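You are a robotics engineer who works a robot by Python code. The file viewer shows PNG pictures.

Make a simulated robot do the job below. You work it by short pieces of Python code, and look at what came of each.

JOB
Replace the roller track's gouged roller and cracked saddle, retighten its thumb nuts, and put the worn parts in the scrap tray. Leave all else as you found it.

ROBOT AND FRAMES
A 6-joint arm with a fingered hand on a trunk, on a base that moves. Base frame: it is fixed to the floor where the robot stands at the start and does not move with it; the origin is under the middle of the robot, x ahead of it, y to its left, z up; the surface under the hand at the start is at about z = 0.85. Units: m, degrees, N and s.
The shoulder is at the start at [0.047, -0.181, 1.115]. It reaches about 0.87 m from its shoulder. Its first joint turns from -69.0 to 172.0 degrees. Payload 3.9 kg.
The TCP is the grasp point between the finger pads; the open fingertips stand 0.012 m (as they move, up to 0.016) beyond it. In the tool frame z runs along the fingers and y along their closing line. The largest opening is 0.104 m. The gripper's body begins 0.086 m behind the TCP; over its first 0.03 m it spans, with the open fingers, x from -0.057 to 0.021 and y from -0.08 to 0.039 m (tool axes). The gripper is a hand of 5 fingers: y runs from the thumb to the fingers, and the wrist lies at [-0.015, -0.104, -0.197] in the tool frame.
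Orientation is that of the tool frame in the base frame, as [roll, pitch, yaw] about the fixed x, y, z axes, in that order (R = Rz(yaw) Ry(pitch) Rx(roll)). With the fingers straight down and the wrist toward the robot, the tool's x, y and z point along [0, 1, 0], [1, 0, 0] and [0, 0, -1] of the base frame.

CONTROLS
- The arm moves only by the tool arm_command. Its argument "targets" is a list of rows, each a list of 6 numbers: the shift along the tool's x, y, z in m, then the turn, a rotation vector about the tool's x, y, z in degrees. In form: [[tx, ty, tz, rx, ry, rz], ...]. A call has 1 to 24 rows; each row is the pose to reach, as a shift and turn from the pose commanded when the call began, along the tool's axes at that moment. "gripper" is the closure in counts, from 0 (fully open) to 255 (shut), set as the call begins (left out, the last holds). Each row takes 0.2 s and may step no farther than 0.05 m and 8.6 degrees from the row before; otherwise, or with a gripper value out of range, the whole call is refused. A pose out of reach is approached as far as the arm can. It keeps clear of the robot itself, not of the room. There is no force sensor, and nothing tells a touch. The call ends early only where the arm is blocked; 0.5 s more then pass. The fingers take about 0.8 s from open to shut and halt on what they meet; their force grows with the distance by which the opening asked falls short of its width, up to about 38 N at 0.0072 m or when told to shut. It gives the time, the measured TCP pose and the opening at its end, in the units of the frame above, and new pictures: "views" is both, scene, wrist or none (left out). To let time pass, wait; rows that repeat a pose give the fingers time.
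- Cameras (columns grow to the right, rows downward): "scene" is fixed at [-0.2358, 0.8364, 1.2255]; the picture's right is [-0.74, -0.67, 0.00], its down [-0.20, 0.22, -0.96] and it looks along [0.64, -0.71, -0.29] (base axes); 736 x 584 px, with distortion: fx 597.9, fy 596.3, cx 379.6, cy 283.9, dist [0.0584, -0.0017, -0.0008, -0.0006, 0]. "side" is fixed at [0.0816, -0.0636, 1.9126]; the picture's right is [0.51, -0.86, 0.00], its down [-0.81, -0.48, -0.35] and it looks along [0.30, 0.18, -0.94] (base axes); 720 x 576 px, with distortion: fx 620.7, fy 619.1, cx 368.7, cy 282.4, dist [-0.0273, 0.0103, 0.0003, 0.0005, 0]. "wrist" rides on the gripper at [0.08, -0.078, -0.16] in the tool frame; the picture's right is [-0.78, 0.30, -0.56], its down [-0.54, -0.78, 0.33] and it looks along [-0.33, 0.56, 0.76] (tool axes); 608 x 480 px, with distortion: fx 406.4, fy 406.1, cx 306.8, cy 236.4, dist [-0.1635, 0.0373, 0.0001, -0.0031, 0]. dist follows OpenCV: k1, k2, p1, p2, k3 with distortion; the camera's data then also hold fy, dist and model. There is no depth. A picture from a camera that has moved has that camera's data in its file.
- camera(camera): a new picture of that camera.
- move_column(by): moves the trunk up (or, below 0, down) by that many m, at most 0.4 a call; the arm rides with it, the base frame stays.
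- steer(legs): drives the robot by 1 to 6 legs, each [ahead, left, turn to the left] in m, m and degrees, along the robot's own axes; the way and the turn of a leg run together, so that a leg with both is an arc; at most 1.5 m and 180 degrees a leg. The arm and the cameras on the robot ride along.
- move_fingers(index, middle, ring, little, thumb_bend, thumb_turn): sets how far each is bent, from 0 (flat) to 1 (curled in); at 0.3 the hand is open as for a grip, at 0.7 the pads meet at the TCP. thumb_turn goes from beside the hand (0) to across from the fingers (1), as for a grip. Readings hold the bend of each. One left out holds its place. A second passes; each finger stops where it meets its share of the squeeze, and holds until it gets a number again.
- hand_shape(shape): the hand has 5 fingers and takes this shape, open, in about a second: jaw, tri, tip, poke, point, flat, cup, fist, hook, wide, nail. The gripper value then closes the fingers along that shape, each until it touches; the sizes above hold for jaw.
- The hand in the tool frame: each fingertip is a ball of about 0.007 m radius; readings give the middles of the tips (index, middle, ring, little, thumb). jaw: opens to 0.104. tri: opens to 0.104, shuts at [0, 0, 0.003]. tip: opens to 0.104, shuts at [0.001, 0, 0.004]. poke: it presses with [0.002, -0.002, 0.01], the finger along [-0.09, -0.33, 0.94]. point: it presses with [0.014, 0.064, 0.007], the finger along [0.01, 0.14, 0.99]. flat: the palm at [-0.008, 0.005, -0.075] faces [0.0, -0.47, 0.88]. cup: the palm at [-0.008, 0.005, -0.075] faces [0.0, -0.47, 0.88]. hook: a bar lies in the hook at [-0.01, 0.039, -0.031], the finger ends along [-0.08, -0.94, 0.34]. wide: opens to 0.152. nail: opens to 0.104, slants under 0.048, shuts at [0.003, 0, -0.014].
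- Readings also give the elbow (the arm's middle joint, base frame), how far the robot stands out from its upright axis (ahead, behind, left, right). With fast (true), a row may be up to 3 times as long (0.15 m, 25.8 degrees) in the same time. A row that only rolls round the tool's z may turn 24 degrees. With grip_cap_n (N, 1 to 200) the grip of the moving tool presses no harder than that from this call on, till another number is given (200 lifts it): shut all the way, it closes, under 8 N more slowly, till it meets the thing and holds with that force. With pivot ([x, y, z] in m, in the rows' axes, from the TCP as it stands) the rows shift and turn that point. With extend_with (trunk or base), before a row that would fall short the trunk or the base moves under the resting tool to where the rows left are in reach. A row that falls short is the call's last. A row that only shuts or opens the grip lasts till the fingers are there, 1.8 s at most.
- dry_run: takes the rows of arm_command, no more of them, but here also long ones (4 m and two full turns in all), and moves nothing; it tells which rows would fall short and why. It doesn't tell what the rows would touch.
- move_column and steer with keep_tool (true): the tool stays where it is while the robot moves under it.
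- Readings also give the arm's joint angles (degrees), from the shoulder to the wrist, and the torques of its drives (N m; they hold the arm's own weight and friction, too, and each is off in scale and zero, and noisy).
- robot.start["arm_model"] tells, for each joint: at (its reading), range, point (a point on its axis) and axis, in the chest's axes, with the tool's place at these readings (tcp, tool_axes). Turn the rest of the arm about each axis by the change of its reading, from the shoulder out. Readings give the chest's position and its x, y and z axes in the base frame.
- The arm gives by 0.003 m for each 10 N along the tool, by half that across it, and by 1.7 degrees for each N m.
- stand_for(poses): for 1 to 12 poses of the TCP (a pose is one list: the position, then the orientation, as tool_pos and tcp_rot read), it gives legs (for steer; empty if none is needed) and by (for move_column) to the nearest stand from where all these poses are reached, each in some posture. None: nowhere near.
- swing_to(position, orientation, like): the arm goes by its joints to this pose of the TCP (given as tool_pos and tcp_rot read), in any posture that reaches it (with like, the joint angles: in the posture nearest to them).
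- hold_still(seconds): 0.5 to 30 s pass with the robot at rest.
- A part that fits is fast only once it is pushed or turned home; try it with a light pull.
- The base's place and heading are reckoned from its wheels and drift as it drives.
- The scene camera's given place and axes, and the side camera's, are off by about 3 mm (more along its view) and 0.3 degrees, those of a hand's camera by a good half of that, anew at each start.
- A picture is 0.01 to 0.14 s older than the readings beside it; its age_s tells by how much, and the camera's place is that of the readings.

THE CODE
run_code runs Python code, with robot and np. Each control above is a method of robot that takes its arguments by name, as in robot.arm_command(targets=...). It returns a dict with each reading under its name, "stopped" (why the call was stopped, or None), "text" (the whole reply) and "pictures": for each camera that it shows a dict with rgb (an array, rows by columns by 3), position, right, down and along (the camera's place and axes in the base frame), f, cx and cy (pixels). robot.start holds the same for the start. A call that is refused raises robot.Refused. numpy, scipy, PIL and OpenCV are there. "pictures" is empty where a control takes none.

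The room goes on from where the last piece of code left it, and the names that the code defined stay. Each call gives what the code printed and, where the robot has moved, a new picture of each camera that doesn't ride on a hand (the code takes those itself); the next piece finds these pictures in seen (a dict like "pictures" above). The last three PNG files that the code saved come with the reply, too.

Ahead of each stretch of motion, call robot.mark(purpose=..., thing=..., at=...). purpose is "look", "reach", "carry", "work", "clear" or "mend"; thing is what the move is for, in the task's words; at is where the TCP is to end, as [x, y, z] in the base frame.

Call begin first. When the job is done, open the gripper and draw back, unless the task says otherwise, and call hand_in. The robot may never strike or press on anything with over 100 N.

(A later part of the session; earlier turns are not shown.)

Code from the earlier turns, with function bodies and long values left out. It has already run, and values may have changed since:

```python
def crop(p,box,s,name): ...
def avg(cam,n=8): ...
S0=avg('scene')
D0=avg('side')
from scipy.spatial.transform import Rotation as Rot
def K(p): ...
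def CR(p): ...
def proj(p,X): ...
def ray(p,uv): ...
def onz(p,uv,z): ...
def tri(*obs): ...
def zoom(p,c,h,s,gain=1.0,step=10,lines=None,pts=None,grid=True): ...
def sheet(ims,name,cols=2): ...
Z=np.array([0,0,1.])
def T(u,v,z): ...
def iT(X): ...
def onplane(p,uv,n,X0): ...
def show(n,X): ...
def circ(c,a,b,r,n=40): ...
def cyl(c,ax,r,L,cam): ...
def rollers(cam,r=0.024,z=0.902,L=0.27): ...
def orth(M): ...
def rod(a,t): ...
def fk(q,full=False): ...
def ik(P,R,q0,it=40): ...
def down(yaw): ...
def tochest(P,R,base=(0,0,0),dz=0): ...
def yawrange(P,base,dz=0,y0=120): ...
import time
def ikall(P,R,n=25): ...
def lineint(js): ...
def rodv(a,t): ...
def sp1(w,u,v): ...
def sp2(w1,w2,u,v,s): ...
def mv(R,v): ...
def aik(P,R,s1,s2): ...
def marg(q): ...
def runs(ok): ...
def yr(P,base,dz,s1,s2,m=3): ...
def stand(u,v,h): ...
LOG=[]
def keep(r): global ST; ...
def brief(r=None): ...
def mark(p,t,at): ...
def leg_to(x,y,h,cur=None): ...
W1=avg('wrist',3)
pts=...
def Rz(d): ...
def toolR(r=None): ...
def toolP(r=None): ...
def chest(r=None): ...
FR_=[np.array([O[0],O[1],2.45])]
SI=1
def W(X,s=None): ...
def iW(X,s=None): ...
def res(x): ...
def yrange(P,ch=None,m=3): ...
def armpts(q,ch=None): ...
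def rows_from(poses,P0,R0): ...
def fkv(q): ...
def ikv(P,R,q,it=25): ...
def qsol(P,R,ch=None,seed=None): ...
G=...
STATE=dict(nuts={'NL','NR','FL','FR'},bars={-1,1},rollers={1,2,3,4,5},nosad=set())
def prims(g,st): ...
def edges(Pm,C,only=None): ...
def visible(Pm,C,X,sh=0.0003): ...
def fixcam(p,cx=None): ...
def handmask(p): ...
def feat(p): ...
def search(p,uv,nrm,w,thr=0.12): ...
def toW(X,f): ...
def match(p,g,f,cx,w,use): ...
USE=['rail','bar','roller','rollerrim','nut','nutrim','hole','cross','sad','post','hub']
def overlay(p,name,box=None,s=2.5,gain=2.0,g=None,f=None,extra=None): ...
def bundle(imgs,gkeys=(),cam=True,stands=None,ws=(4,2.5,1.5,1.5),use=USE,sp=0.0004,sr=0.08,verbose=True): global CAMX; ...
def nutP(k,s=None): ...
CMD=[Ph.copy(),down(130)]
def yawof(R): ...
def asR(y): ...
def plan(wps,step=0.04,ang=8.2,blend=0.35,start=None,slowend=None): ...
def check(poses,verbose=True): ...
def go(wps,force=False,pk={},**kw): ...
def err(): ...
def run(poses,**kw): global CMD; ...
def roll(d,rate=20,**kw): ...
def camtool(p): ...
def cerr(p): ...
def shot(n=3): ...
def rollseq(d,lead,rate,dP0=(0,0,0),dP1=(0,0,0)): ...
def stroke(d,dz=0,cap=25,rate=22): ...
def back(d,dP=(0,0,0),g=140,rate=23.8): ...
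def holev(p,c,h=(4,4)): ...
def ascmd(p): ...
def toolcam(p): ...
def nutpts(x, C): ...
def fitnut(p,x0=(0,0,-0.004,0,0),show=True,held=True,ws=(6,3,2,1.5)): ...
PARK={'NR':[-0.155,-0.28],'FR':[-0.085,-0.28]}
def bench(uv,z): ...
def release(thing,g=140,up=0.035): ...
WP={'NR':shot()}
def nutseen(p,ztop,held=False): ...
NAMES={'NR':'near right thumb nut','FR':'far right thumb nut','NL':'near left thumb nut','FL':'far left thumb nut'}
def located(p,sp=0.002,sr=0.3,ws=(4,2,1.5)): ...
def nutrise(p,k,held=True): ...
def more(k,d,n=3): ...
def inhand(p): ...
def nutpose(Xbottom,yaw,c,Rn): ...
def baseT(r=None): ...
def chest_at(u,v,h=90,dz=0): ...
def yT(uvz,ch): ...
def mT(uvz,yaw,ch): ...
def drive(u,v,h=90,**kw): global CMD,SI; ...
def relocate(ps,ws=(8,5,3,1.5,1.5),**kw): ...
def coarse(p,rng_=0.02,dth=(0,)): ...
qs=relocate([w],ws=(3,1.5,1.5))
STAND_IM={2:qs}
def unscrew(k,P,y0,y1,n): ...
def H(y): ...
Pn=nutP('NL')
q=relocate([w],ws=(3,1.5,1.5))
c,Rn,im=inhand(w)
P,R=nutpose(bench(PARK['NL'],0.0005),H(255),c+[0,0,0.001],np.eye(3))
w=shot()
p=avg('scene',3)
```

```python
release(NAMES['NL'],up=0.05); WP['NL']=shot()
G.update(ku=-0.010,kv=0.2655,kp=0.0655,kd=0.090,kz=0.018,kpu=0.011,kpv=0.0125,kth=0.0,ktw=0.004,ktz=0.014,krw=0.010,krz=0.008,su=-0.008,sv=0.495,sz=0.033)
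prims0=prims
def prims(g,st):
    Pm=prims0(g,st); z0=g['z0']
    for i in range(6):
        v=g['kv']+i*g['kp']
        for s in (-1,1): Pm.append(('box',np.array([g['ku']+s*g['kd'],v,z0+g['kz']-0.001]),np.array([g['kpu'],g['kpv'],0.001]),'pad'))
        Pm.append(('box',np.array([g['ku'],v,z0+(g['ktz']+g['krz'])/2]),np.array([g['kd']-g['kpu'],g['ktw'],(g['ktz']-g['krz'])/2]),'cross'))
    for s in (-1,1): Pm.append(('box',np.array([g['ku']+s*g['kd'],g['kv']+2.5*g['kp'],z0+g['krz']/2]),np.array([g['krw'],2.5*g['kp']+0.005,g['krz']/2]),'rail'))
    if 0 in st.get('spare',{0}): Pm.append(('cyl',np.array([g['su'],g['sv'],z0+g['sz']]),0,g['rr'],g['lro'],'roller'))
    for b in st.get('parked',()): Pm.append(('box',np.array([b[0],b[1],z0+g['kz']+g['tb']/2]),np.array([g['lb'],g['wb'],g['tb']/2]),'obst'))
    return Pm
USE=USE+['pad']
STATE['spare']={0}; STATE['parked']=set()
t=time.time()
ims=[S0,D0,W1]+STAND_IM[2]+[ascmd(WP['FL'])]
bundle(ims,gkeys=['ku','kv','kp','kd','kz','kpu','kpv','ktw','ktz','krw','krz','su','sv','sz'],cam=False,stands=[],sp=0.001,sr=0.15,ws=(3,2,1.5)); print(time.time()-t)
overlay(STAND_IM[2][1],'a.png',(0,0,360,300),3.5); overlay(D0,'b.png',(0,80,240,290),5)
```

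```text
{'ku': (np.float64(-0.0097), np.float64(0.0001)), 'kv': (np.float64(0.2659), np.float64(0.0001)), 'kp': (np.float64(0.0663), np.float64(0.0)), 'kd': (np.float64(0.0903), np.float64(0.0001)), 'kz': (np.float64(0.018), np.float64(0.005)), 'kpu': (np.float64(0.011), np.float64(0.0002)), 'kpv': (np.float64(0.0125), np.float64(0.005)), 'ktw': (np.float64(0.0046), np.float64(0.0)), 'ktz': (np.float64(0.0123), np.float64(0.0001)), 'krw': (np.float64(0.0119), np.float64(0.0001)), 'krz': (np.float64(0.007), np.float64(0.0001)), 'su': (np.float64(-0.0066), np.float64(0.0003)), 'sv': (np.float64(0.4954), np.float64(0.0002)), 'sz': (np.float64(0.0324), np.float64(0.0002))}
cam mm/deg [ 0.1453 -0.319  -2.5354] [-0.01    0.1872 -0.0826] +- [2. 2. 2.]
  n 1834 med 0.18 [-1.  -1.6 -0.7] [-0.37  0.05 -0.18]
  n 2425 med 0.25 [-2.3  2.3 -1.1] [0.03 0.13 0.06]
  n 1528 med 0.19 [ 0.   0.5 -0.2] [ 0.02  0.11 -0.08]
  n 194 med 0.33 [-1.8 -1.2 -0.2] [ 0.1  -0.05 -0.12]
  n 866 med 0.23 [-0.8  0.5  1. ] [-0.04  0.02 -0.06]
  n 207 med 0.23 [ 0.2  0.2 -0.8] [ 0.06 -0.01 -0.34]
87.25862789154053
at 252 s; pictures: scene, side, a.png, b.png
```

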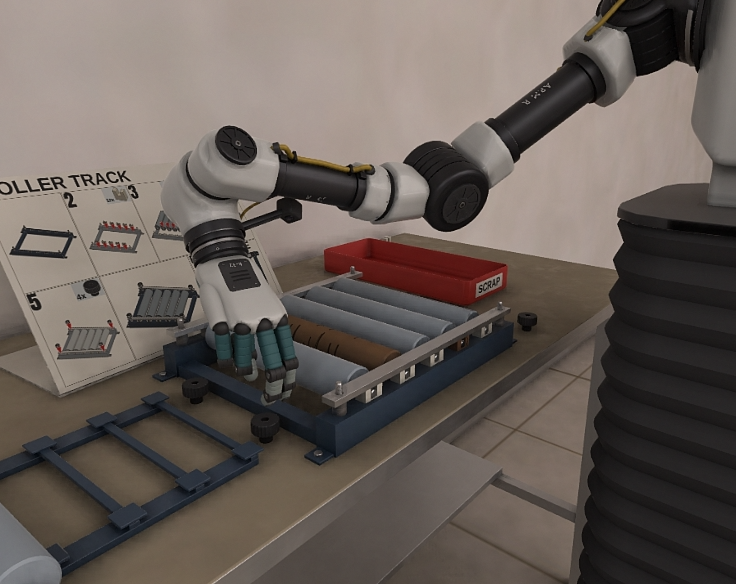

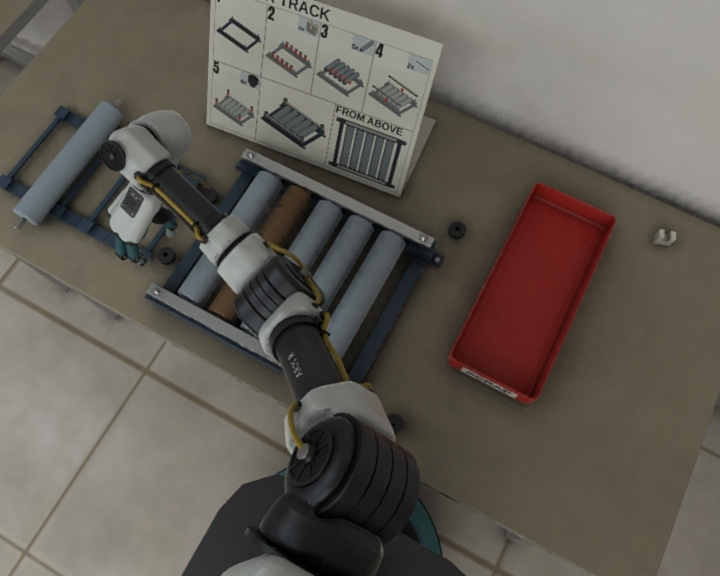

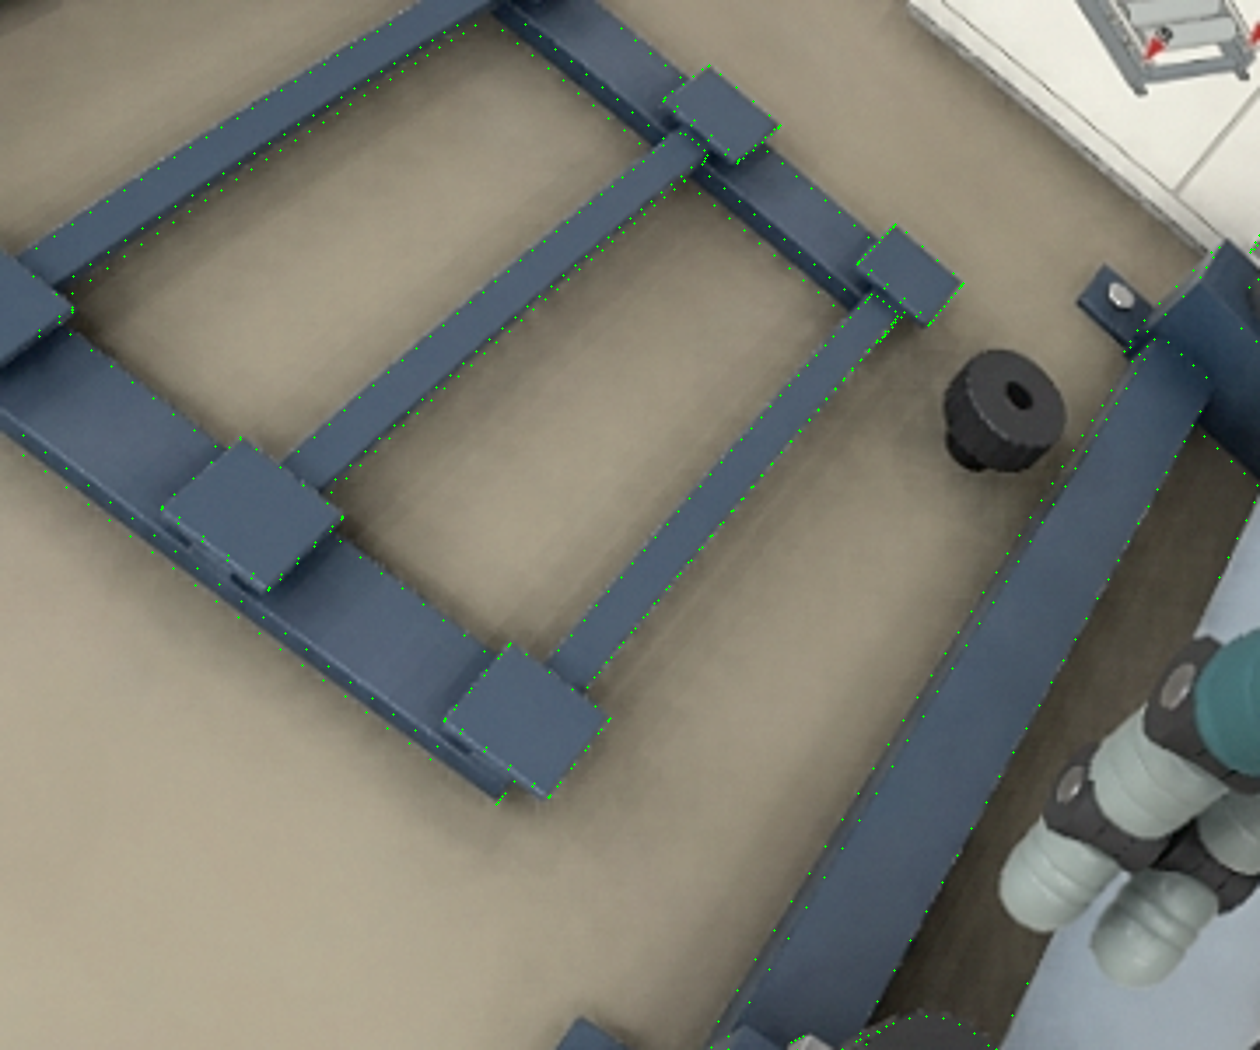

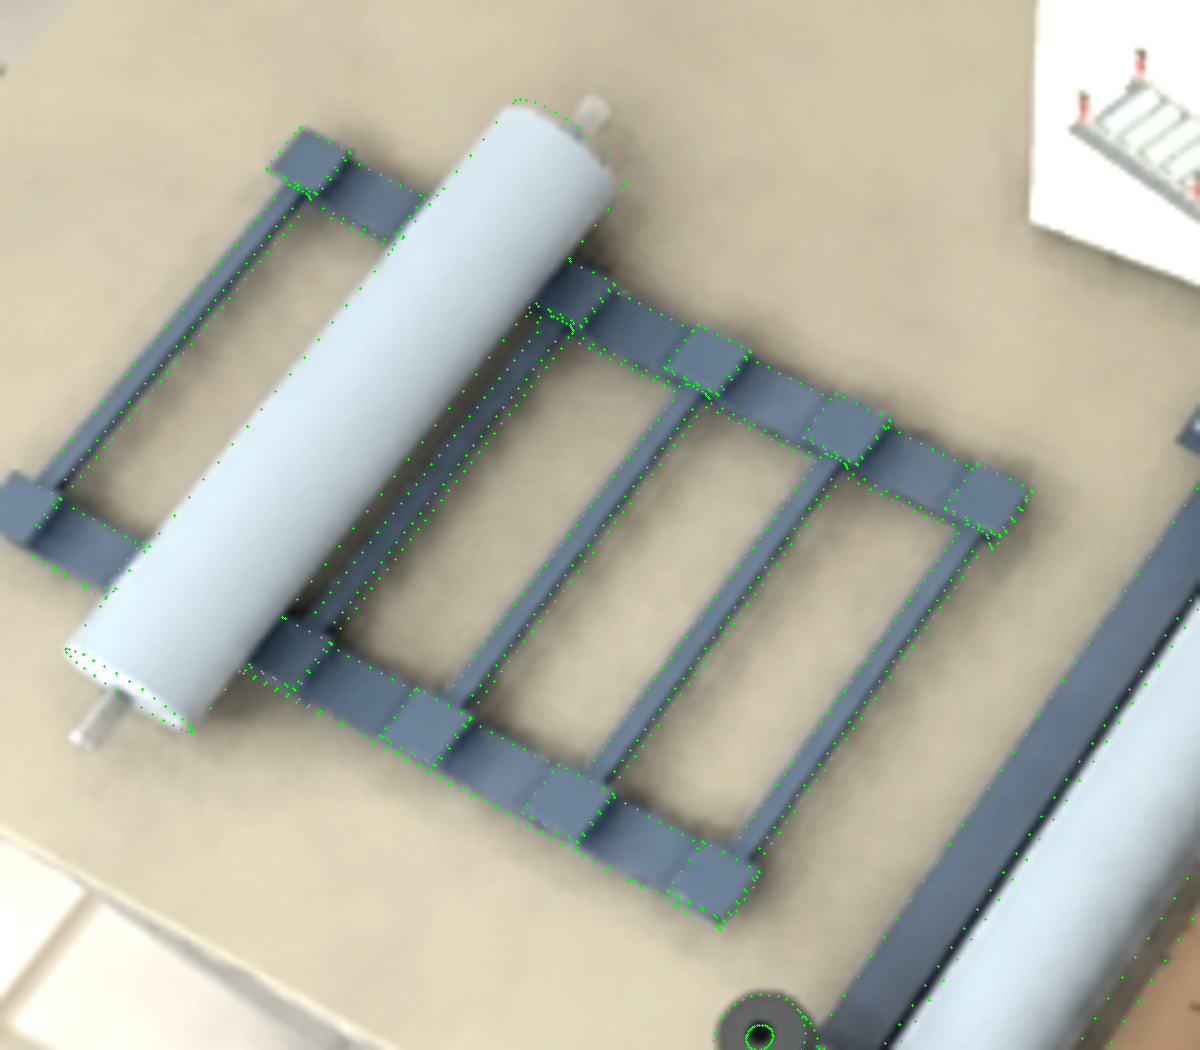

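```python
prims1=prims
def prims(g,st):
    Pm=prims1(g,st); out=[]
    for pr in Pm:
        if pr[1][1]>0.24 and pr[-1] in('cross','rail'): pr=pr[:-1]+('obst',)
        out.append(pr)
    return out
bundle.__defaults__=tuple(USE if isinstance(d,list) and 'rail' in d else d for d in bundle.__defaults__)
ZBAR=G['zb']+G['tb']/2; print(ZBAR)
Pb=bench([-G['un'],0.032],ZBAR+0.003)
mark('reach','near bar',Pb)
go([(bench([-0.095,0.19],0.108),H(258)),(Pb+[0,0,0.036],H(270))],gripper=155); brief(); print(ST['fingertips'])
w=shot(); P,R,c=located(w); print(iW(P)-iW(CMD[0]),yawof(R)-yawof(CMD[1])); overlay(ascmd(w),'a.png',(0,0,608,480),2)
```

```text
0.060933003788863765
rows 7 min margin 11.1 at 1 max dq 12.0 lowest elbow [-0.0698 -0.1507  1.0909]
t 254.6 stop None pos [0.1962, 0.2841, 0.9507] rot [180.0, -0.5, -86.2] w 0.0406 
  q [-4.5, 61.4, 0.0, 118.0, 95.7, -83.0, -64.6] tq [5.91, 7.5, -0.65, 3.67, -0.24, 0.3, 0.18] base [-0.0981, -0.0567, 93.8] chest [-0.0871, -0.0878, 1.3124]
[[0.009, 0.0282, 0.0039], [-0.0083, 0.0271, 0.0036], [-0.0251, -0.0078, -0.0554], [-0.0359, -0.0075, -0.0616], [0.0007, -0.0283, 0.0027]]
[ 0.0012 -0.0001  0.0005] 0.27697565589373596
at 255 s; pictures: scene, side, a.png
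```

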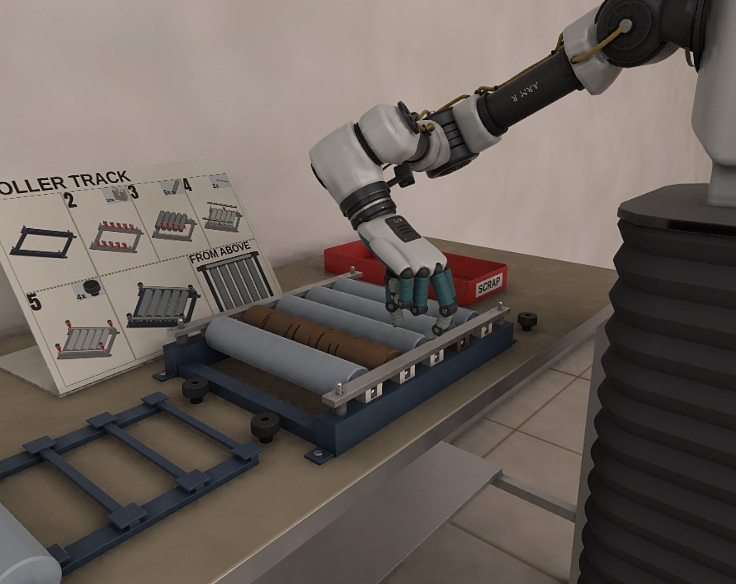

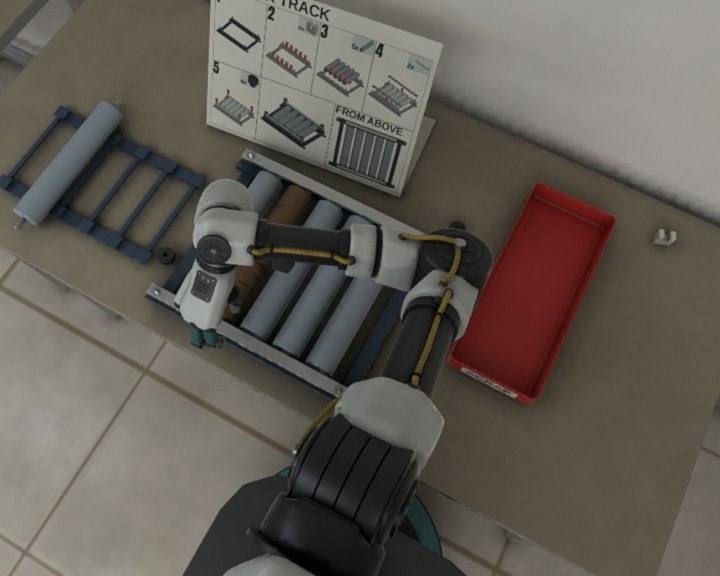

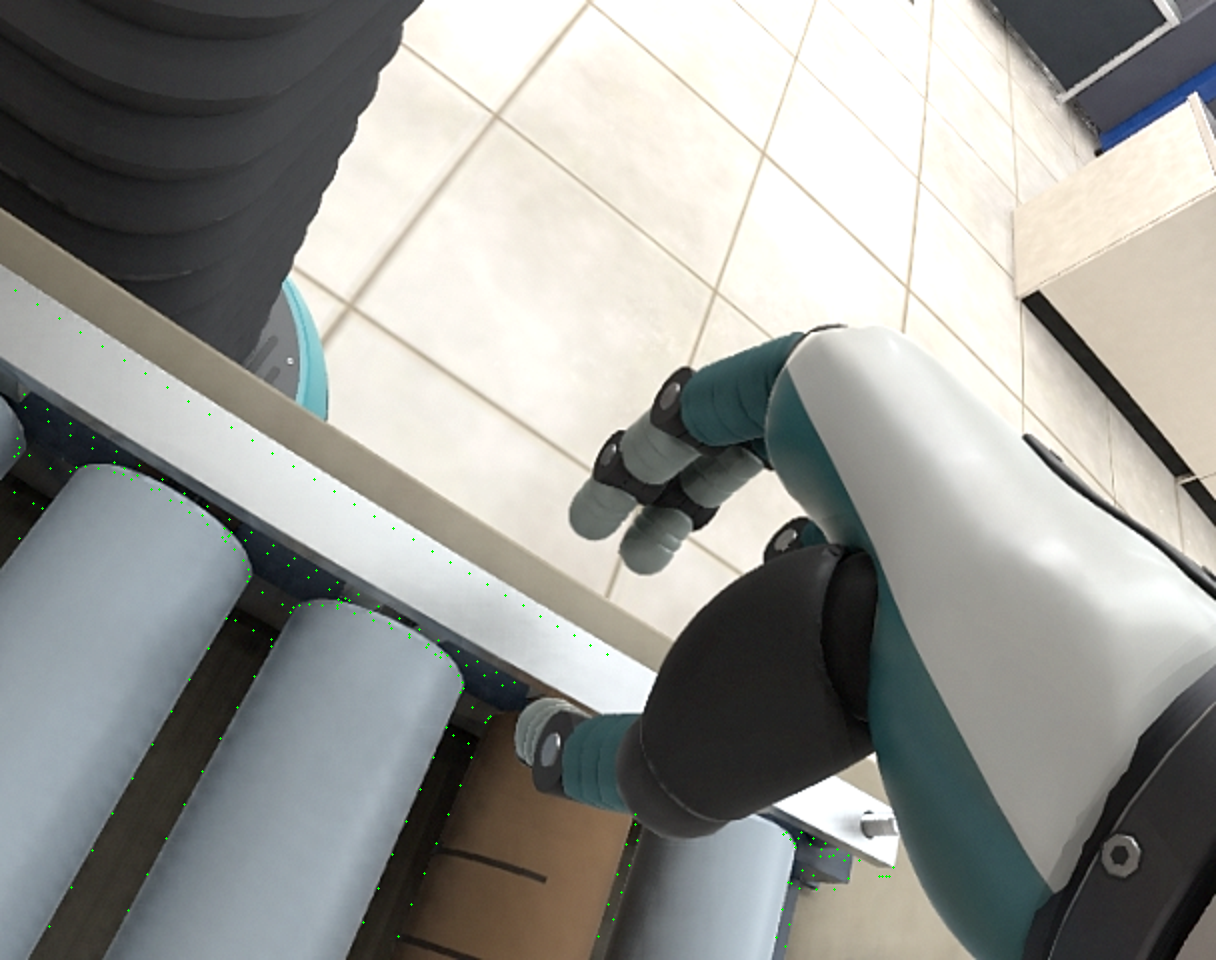

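```python
def Wd(d): return np.asarray(d,float)@Rz(FR_[SI][2]).T
def grip(cap,g=255):
    ps=[(CMD[0]+[0,0,s],CMD[1]) for s in (0.0001,0.0002,0.0001,0)]
    return run(ps,gripper=g,grip_cap_n=cap)
go([(Pb-Wd([0.0012,0,0.0005]),H(270),0.015)]); grip(28); brief(); print(ST['fingertips'])
w=shot(); WB0=w; crop(w,(100,150,500,480),3,'a.png'); p=avg('scene',3); zoom(p,(420,350),45,9,2).save('b.png')
```

```text
rows 4 min margin 26.6 at 0 max dq 3.0 lowest elbow [-0.0148 -0.2678  1.1108]
t 257.9 stop None pos [0.1954, 0.2825, 0.9125] rot [180.0, -0.4, -86.3] w 0.0141 
  q [-4.8, 53.4, 0.0, 114.8, 88.7, -86.4, -67.9] tq [5.19, 6.97, -0.21, 4.16, -0.11, 0.13, 0.18] base [-0.0981, -0.0567, 93.8] chest [-0.0871, -0.0879, 1.3124]
[[0.0089, 0.0165, 0.004], [-0.0091, 0.0158, 0.0028], [-0.0243, -0.007, -0.0626], [-0.0362, -0.0077, -0.0688], [0.0004, -0.0135, 0.0036]]
at 258 s; pictures: scene, side, a.png, b.png
```

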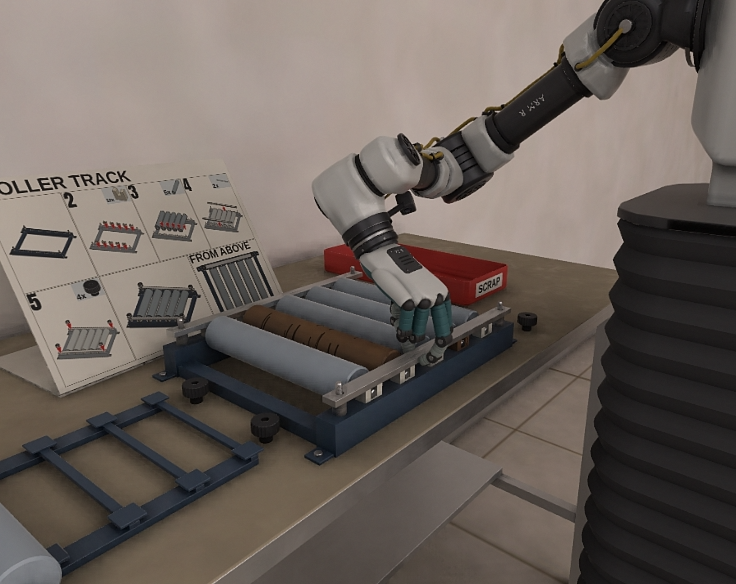

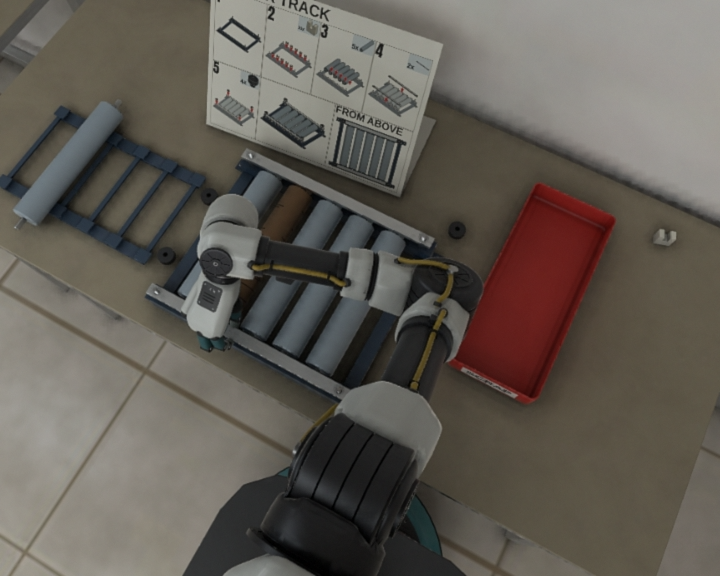

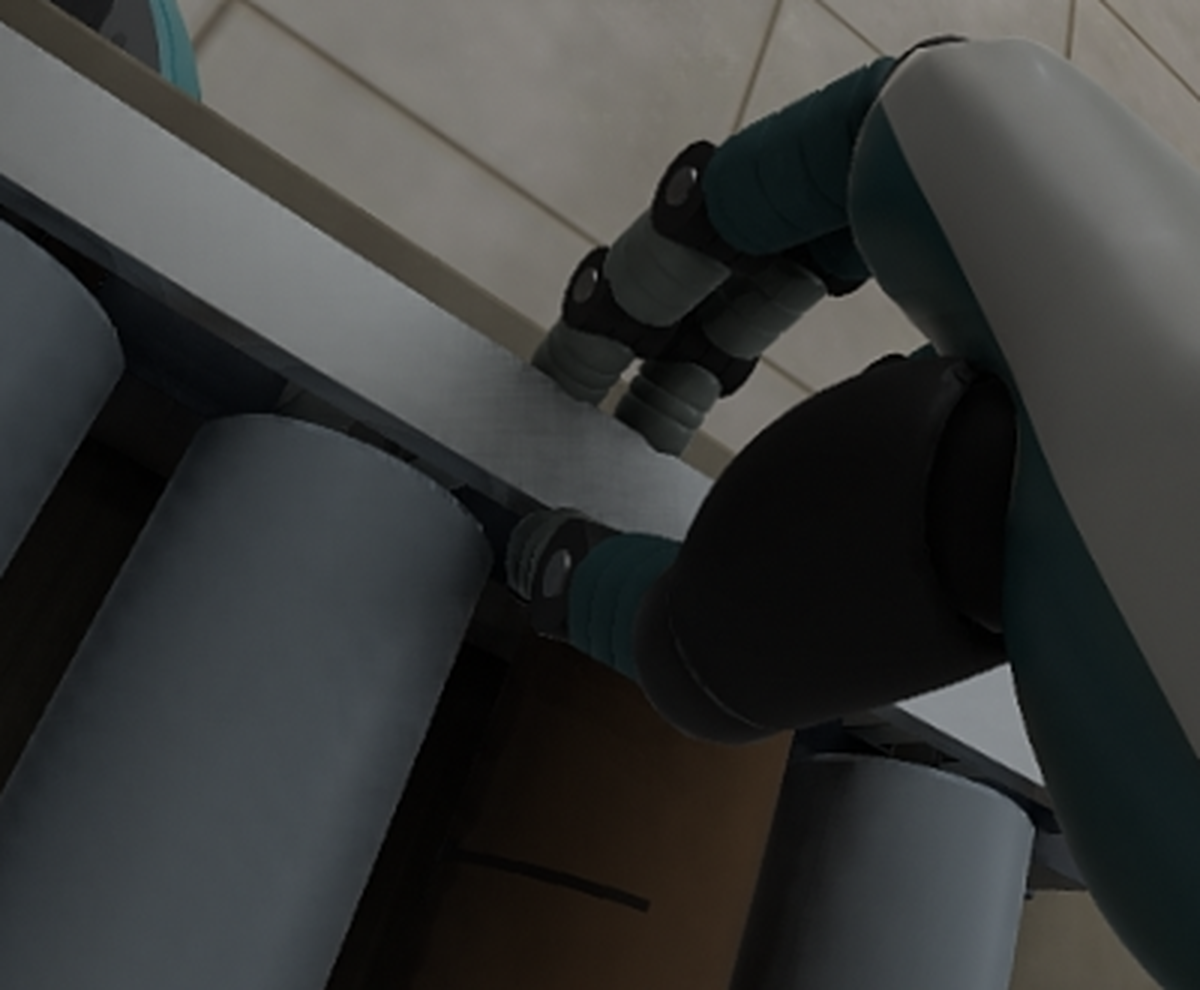

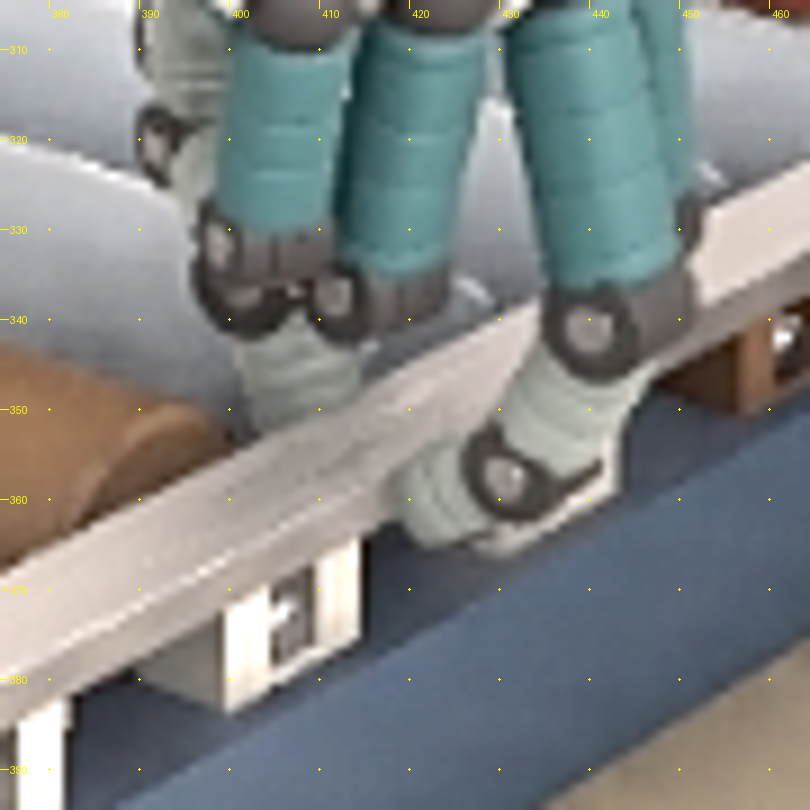

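```python
GRIPB={'N':(iW(CMD[0]),yawof(CMD[1])-FR_[SI][2])}
mark('carry','near bar',bench([0.027,0.332],0.025))
go([(CMD[0]+[0,0,0.028],CMD[1],0.006)]); brief(); print(ST['fingertips']); STATE['bars'].discard(-1)
w=shot(); WB1=w; crop(w,(0,0,608,480),2,'a.png'); p=avg('scene',3); zoom(p,(420,340),(110,80),6,2).save('b.png')
```

```text
rows 7 min margin 26.8 at 6 max dq 1.0 lowest elbow [-0.0139 -0.2677  1.1121]
t 259.8 stop None pos [0.1942, 0.2837, 0.9424] rot [180.0, -0.4, -86.3] w 0.0141 
  q [-4.7, 59.3, 0.0, 117.9, 93.6, -83.8, -64.8] tq [6.03, 8.09, -0.57, 4.34, -0.03, 0.4, 0.21] base [-0.0981, -0.0567, 93.8] chest [-0.0871, -0.0877, 1.3124]
[[0.0101, 0.0155, 0.0035], [-0.0075, 0.0155, 0.0025], [-0.0255, -0.0037, -0.0649], [-0.037, -0.0056, -0.0697], [0.0008, -0.0121, 0.0024]]
at 260 s; pictures: scene, side, a.png, b.png
```

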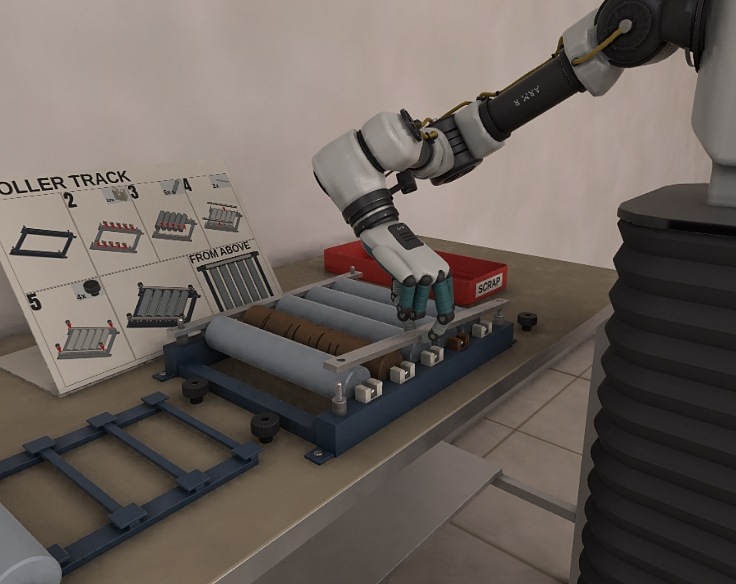

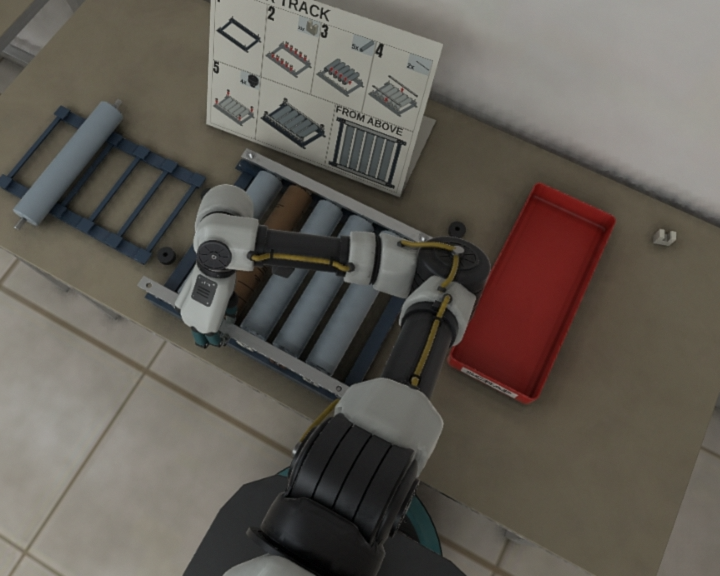

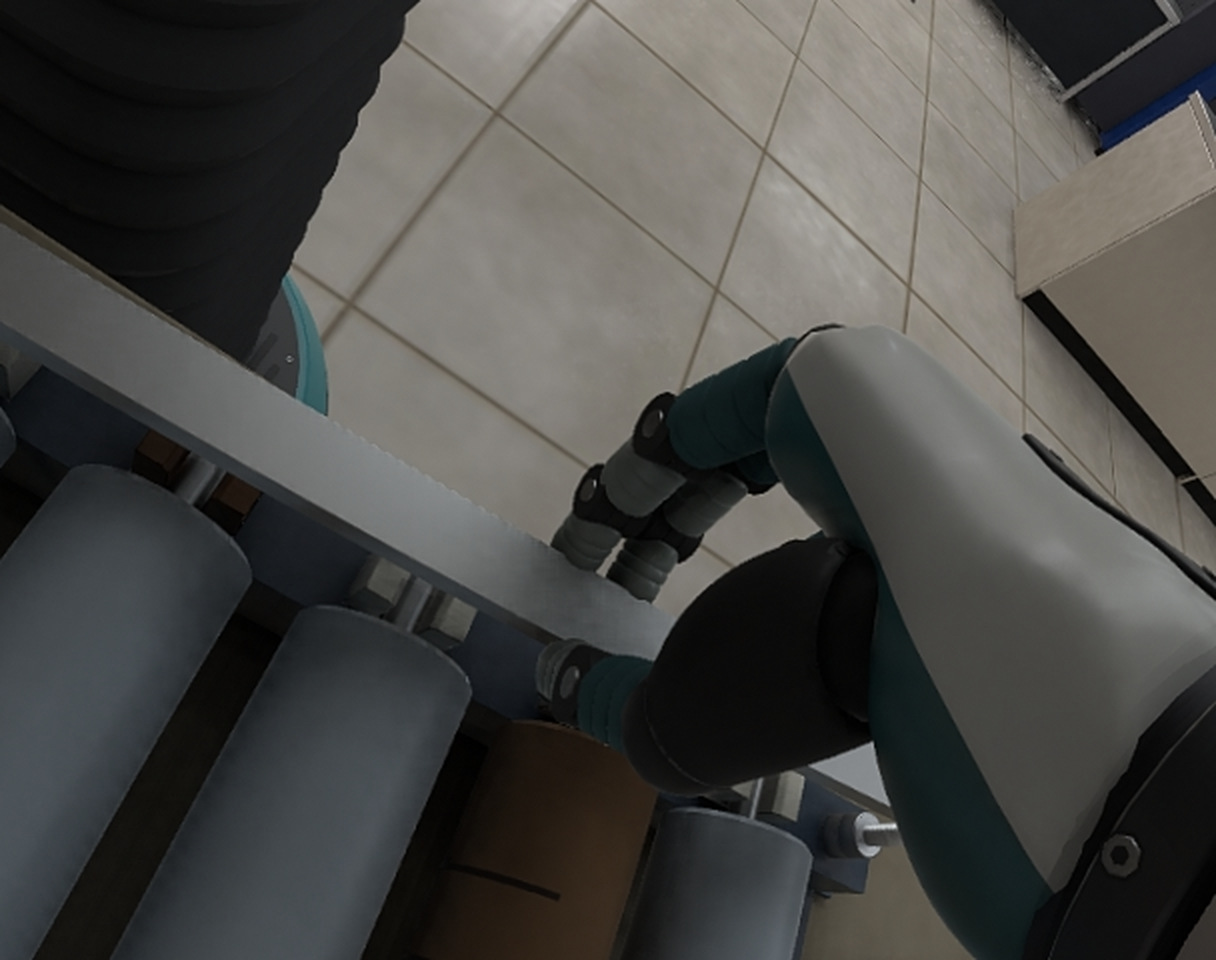

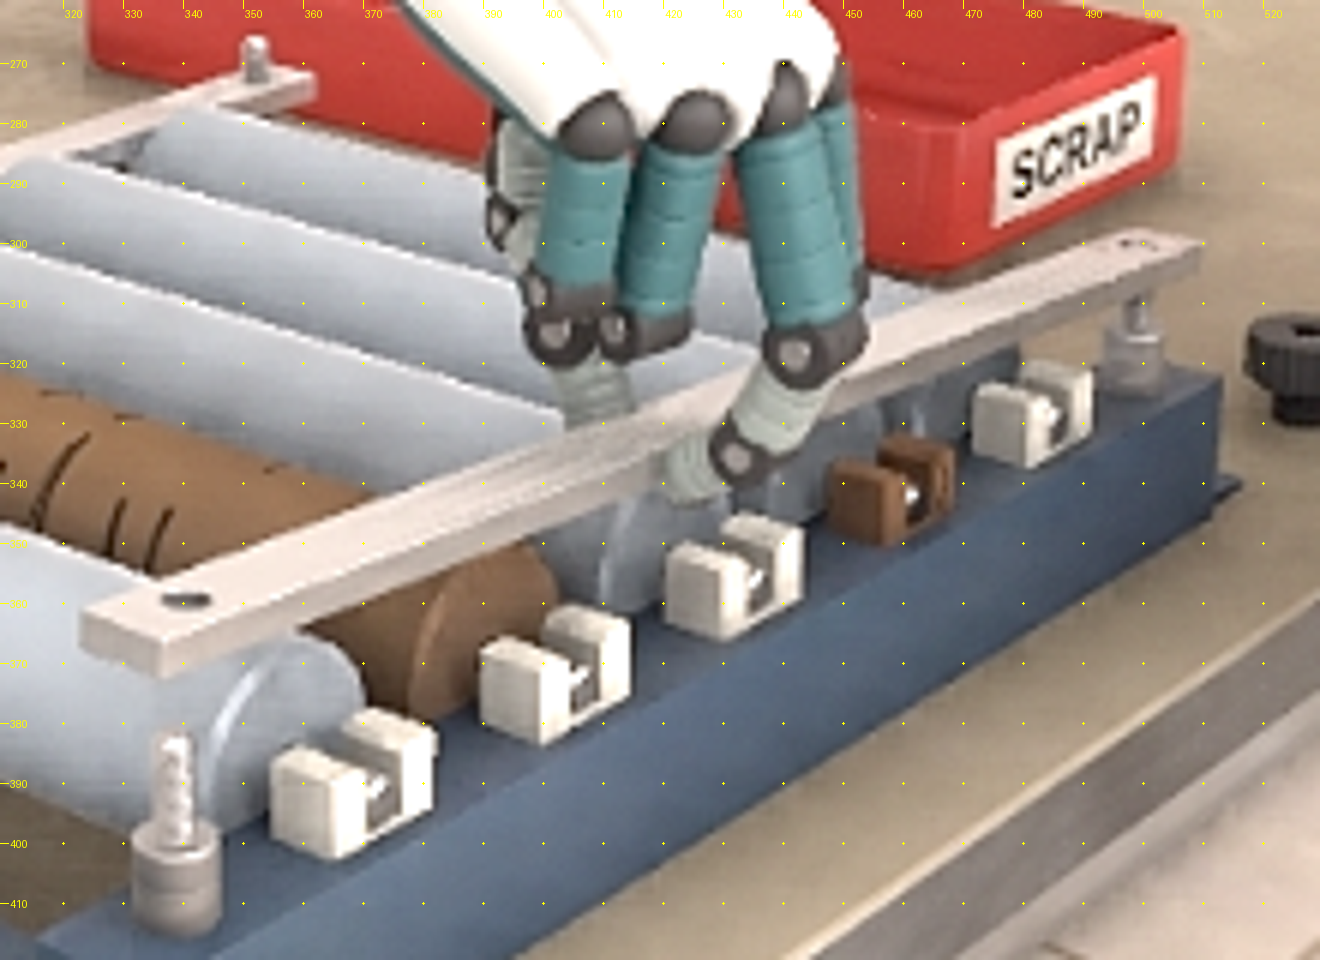

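```python
def fixed(cam,n=3):
    p=avg(cam,n); b=S0 if cam=='scene' else D0; q=fixcam(b,b['d']); f=FR_[0]
    out={k:v for k,v in q.items() if k in('f','fy','cx','cy','dist')}; out['rgb']=p['rgb']
    out['position']=(q['position']-[f[0],f[1],0])@Rz(f[2])-[0,0,G['z0']]
    out['right'],out['down'],out['along']=CR(q)@Rz(f[2]); return out   # in the track's frame, z over the bench
def rotU(deg): return Rot.from_rotvec(Wd([1,0,0])*np.radians(deg)).as_matrix()
def rotV(deg): return Rot.from_rotvec(Wd([0,1,0])*np.radians(deg)).as_matrix()
sc=fixed('scene'); 
for uv in [(340.5,359.3),(499,300)]: print(onplane(sc,uv,np.array([1.,0,0]),np.array([-0.1525,0,0])))
go([(CMD[0]+[0,0,0.012],rotU(-4.5)@CMD[1],0.006)],pk=dict(ang=2.5)); brief()
sc=fixed('scene'); sd=fixed('side'); zoom(sc,(420,330),(110,70),6,2).save('b.png'); sheet([zoom(sd,(147,285),20,12,1.6),zoom(sd,(339,389),20,12,1.6)],'a.png')
```

```text
[-0.1525  0.1747  0.1034]
[-0.1525 -0.1766  0.0798]
rows 4 min margin 23.1 at 3 max dq 3.0 lowest elbow [-0.0057 -0.2503  1.1255]
t 261.3 stop None pos [0.1936, 0.2829, 0.9528] rot [-180.0, -5.0, -86.2] w 0.0141 
  q [0.4, 55.6, 0.0, 115.6, 93.9, -92.4, -61.3] tq [6.48, 7.39, -0.33, 4.1, -0.15, 0.23, 0.22] base [-0.0981, -0.0567, 93.8] chest [-0.087, -0.0877, 1.3124]
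at 261 s; pictures: scene, side, b.png, a.png
```

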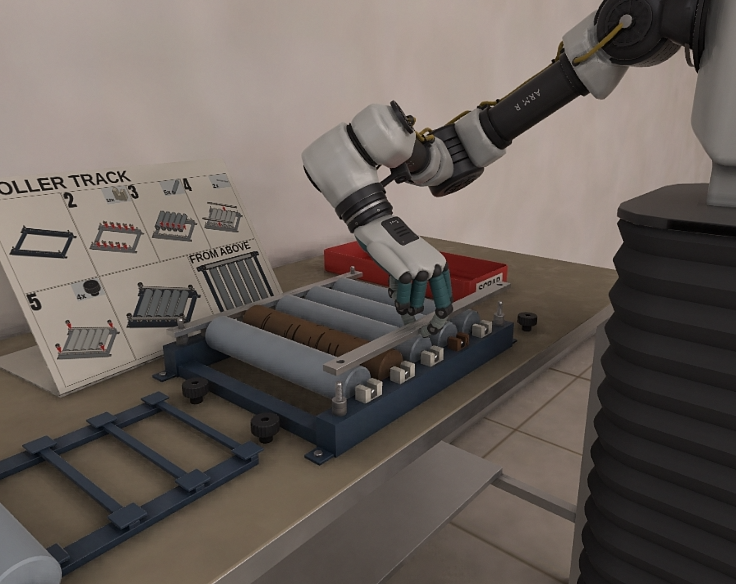

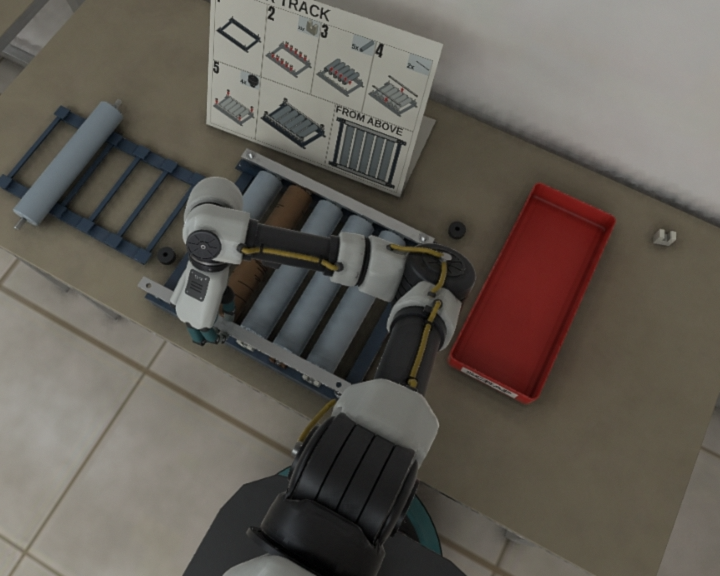

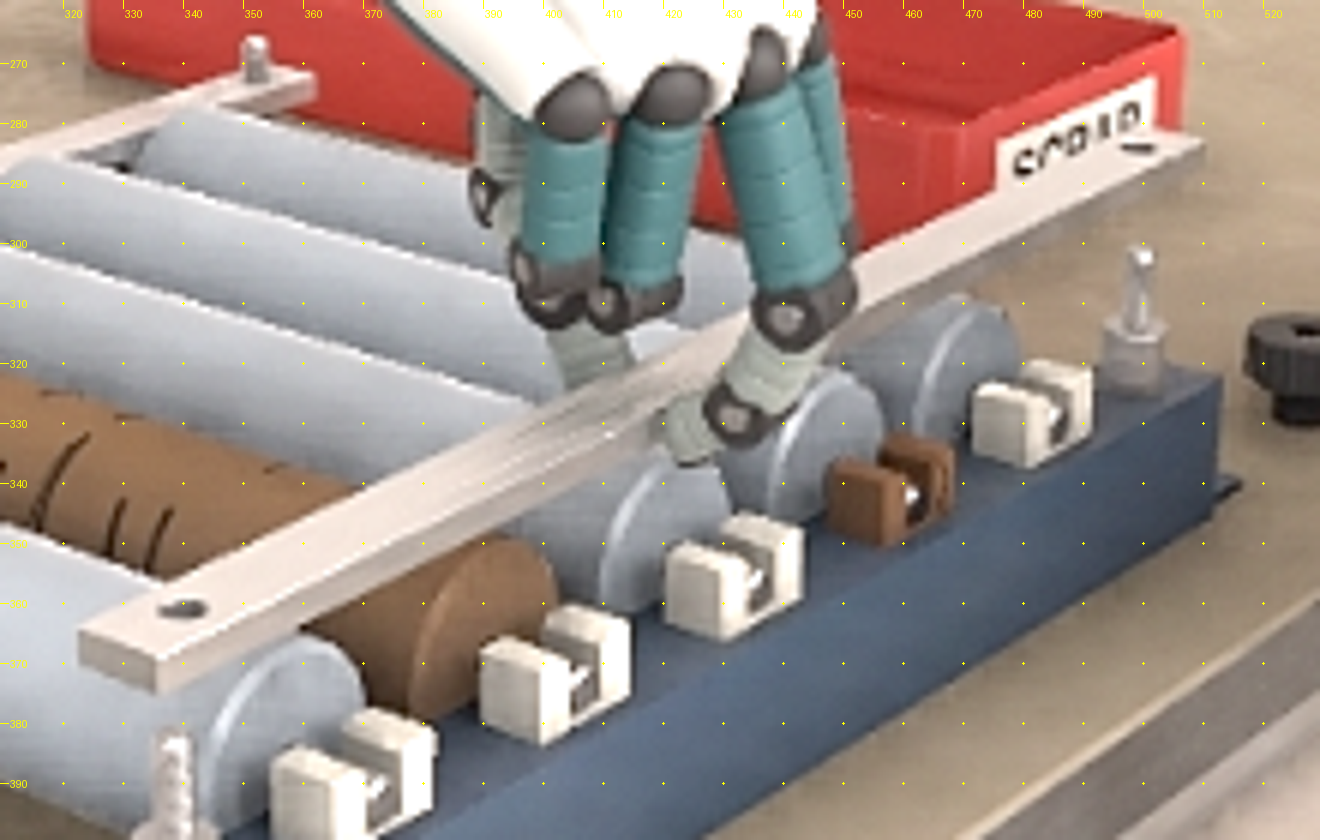

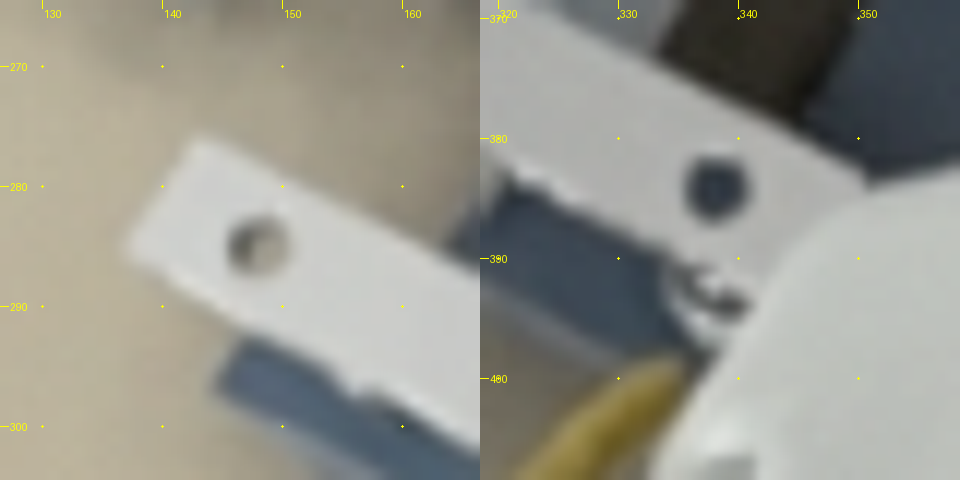

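```python
def TW(X): return W(np.asarray(X,float)+[0,0,G['z0']])
def barframe(a,b):
    x=(a-b)/np.linalg.norm(a-b); y=np.cross(Z,x); y/=np.linalg.norm(y); return (a+b)/2,np.array([x,y,np.cross(x,y)]).T
A,e=tri((sc,(339.7,360.9)),(sd,(148.1,285.0))); B,e2=tri((sc,(499.3,284.0)),(sd,(338.2,384.2))); print(A,e,B,e2,np.linalg.norm(A-B))
Cb,Rb=barframe(TW(A),TW(B)); HB=(CMD[1].T@(Cb-CMD[0]),CMD[1].T@Rb); print(HB)
def holdpose(C,Rb,HB):
    R=Rb@HB[1].T; return C-R@HB[0],R
def barat(u,v,z,hd): return holdpose(TW([u,v,z]),Rz(H(hd)),HB)
ztop=G['kz']+G['tb']
go([barat(-0.13,0.07,0.106,75),barat(-0.03,0.29,0.10,8),barat(-0.012,0.332,0.075,0),barat(-0.012,0.332,ztop+0.015,0)],pk=dict(step=0.035,ang=7,blend=0.5)); brief()
sc=fixed('scene'); sd=fixed('side'); 
pts=[[-0.012+s*0.1785,0.332,ztop+0.015] for s in (-1,1)]; print(proj(sc,pts),proj(sd,pts))
zoom(sc,(150,440),(150,90),4.5,2,pts=pts,step=20).save('b.png'); zoom(sd,(145,200),(80,90),5,2,pts=pts,step=20).save('a.png')
```

```text
[-0.1551  0.1784  0.1035] [array([0.2, 0.1]), array([-0. , -0.1])] [-0.1504 -0.1785  0.1046] [array([0.1, 0. ]), array([ 0. , -0.1])] 0.35702407014786114
(array([ 0.032 , -0.001 ,  0.0019]), array([[-0.9971,  0.0132,  0.0755],
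       [ 0.0133,  0.9999,  0.    ],
       [-0.0755,  0.001 , -0.9971]]))
rows 17 min margin -99.0 at 16 max dq 19.0 lowest elbow [-0.0611 -0.1535  1.0969]
Traceback (most recent call last):
  File "code56", line 10, in <module>
    go([barat(-0.13,0.07,0.106,75),barat(-0.03,0.29,0.10,8),barat(-0.012,0.332,0.075,0),barat(-0.012,0.332,ztop+0.015,0)],pk=dict(step=0.035,ang=7,blend=0.5)); brief()
    ~~^^^^^^^^^^^^^^^^^^^^^^^^^^^^^^^^^^^^^^^^^^^^^^^^^^^^^^^^^^^^^^^^^^^^^^^^^^^^^^^^^^^^^^^^^^^^^^^^^^^^^^^^^^^^^^^^^^^^^^^^^^^^^^^^^^^^^^^^^^^^^^^^^^^^^^^^
  File "code21", line 43, in go
    assert force or m>0,'out of reach'
           ^^^^^^^^^^^^
AssertionError: out of reach
at 261 s; pictures: none, as the robot has not moved
```

```python
BU={'N':(-0.014,G['kv'])}
mark('carry','near bar',barat(*BU['N'],ztop,0)[0])
go([barat(-0.13,0.06,0.106,75),barat(-0.025,0.25,0.102,5),barat(*BU['N'],0.075,0),barat(*BU['N'],ztop+0.015,0)],pk=dict(step=0.035,ang=7,blend=0.5)); brief()
sc=fixed('scene'); sd=fixed('side'); 
pts=[[BU['N'][0]+s*0.1785,BU['N'][1],ztop+0.015] for s in (-1,1)]; print(proj(sc,pts),proj(sd,pts))
zoom(sc,(200,410),(130,90),5,2,pts=pts,step=20).save('b.png'); zoom(sd,(175,215),(80,90),5,2,pts=pts,step=20).save('a.png')
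```

```text
rows 17 min margin 23.3 at 0 max dq 6.0 lowest elbow [-0.0981 -0.1179  1.0873]
t 265.8 stop None pos [0.3527, 0.528, 0.8869] rot [-179.7, -4.0, -176.9] w 0.0143 
  q [29.5, 33.5, 0.0, 64.7, 41.2, -62.3, -14.0] tq [10.94, 6.64, -0.64, 7.04, -0.56, 0.91, 0.23] base [-0.0981, -0.0567, 93.8] chest [-0.0867, -0.0875, 1.312]
[[306.3954 461.19  ]
 [118.0259 360.9048]] [[107.0095 292.7474]
 [218.2005 139.179 ]]
at 266 s; pictures: scene, side, b.png, a.png
```

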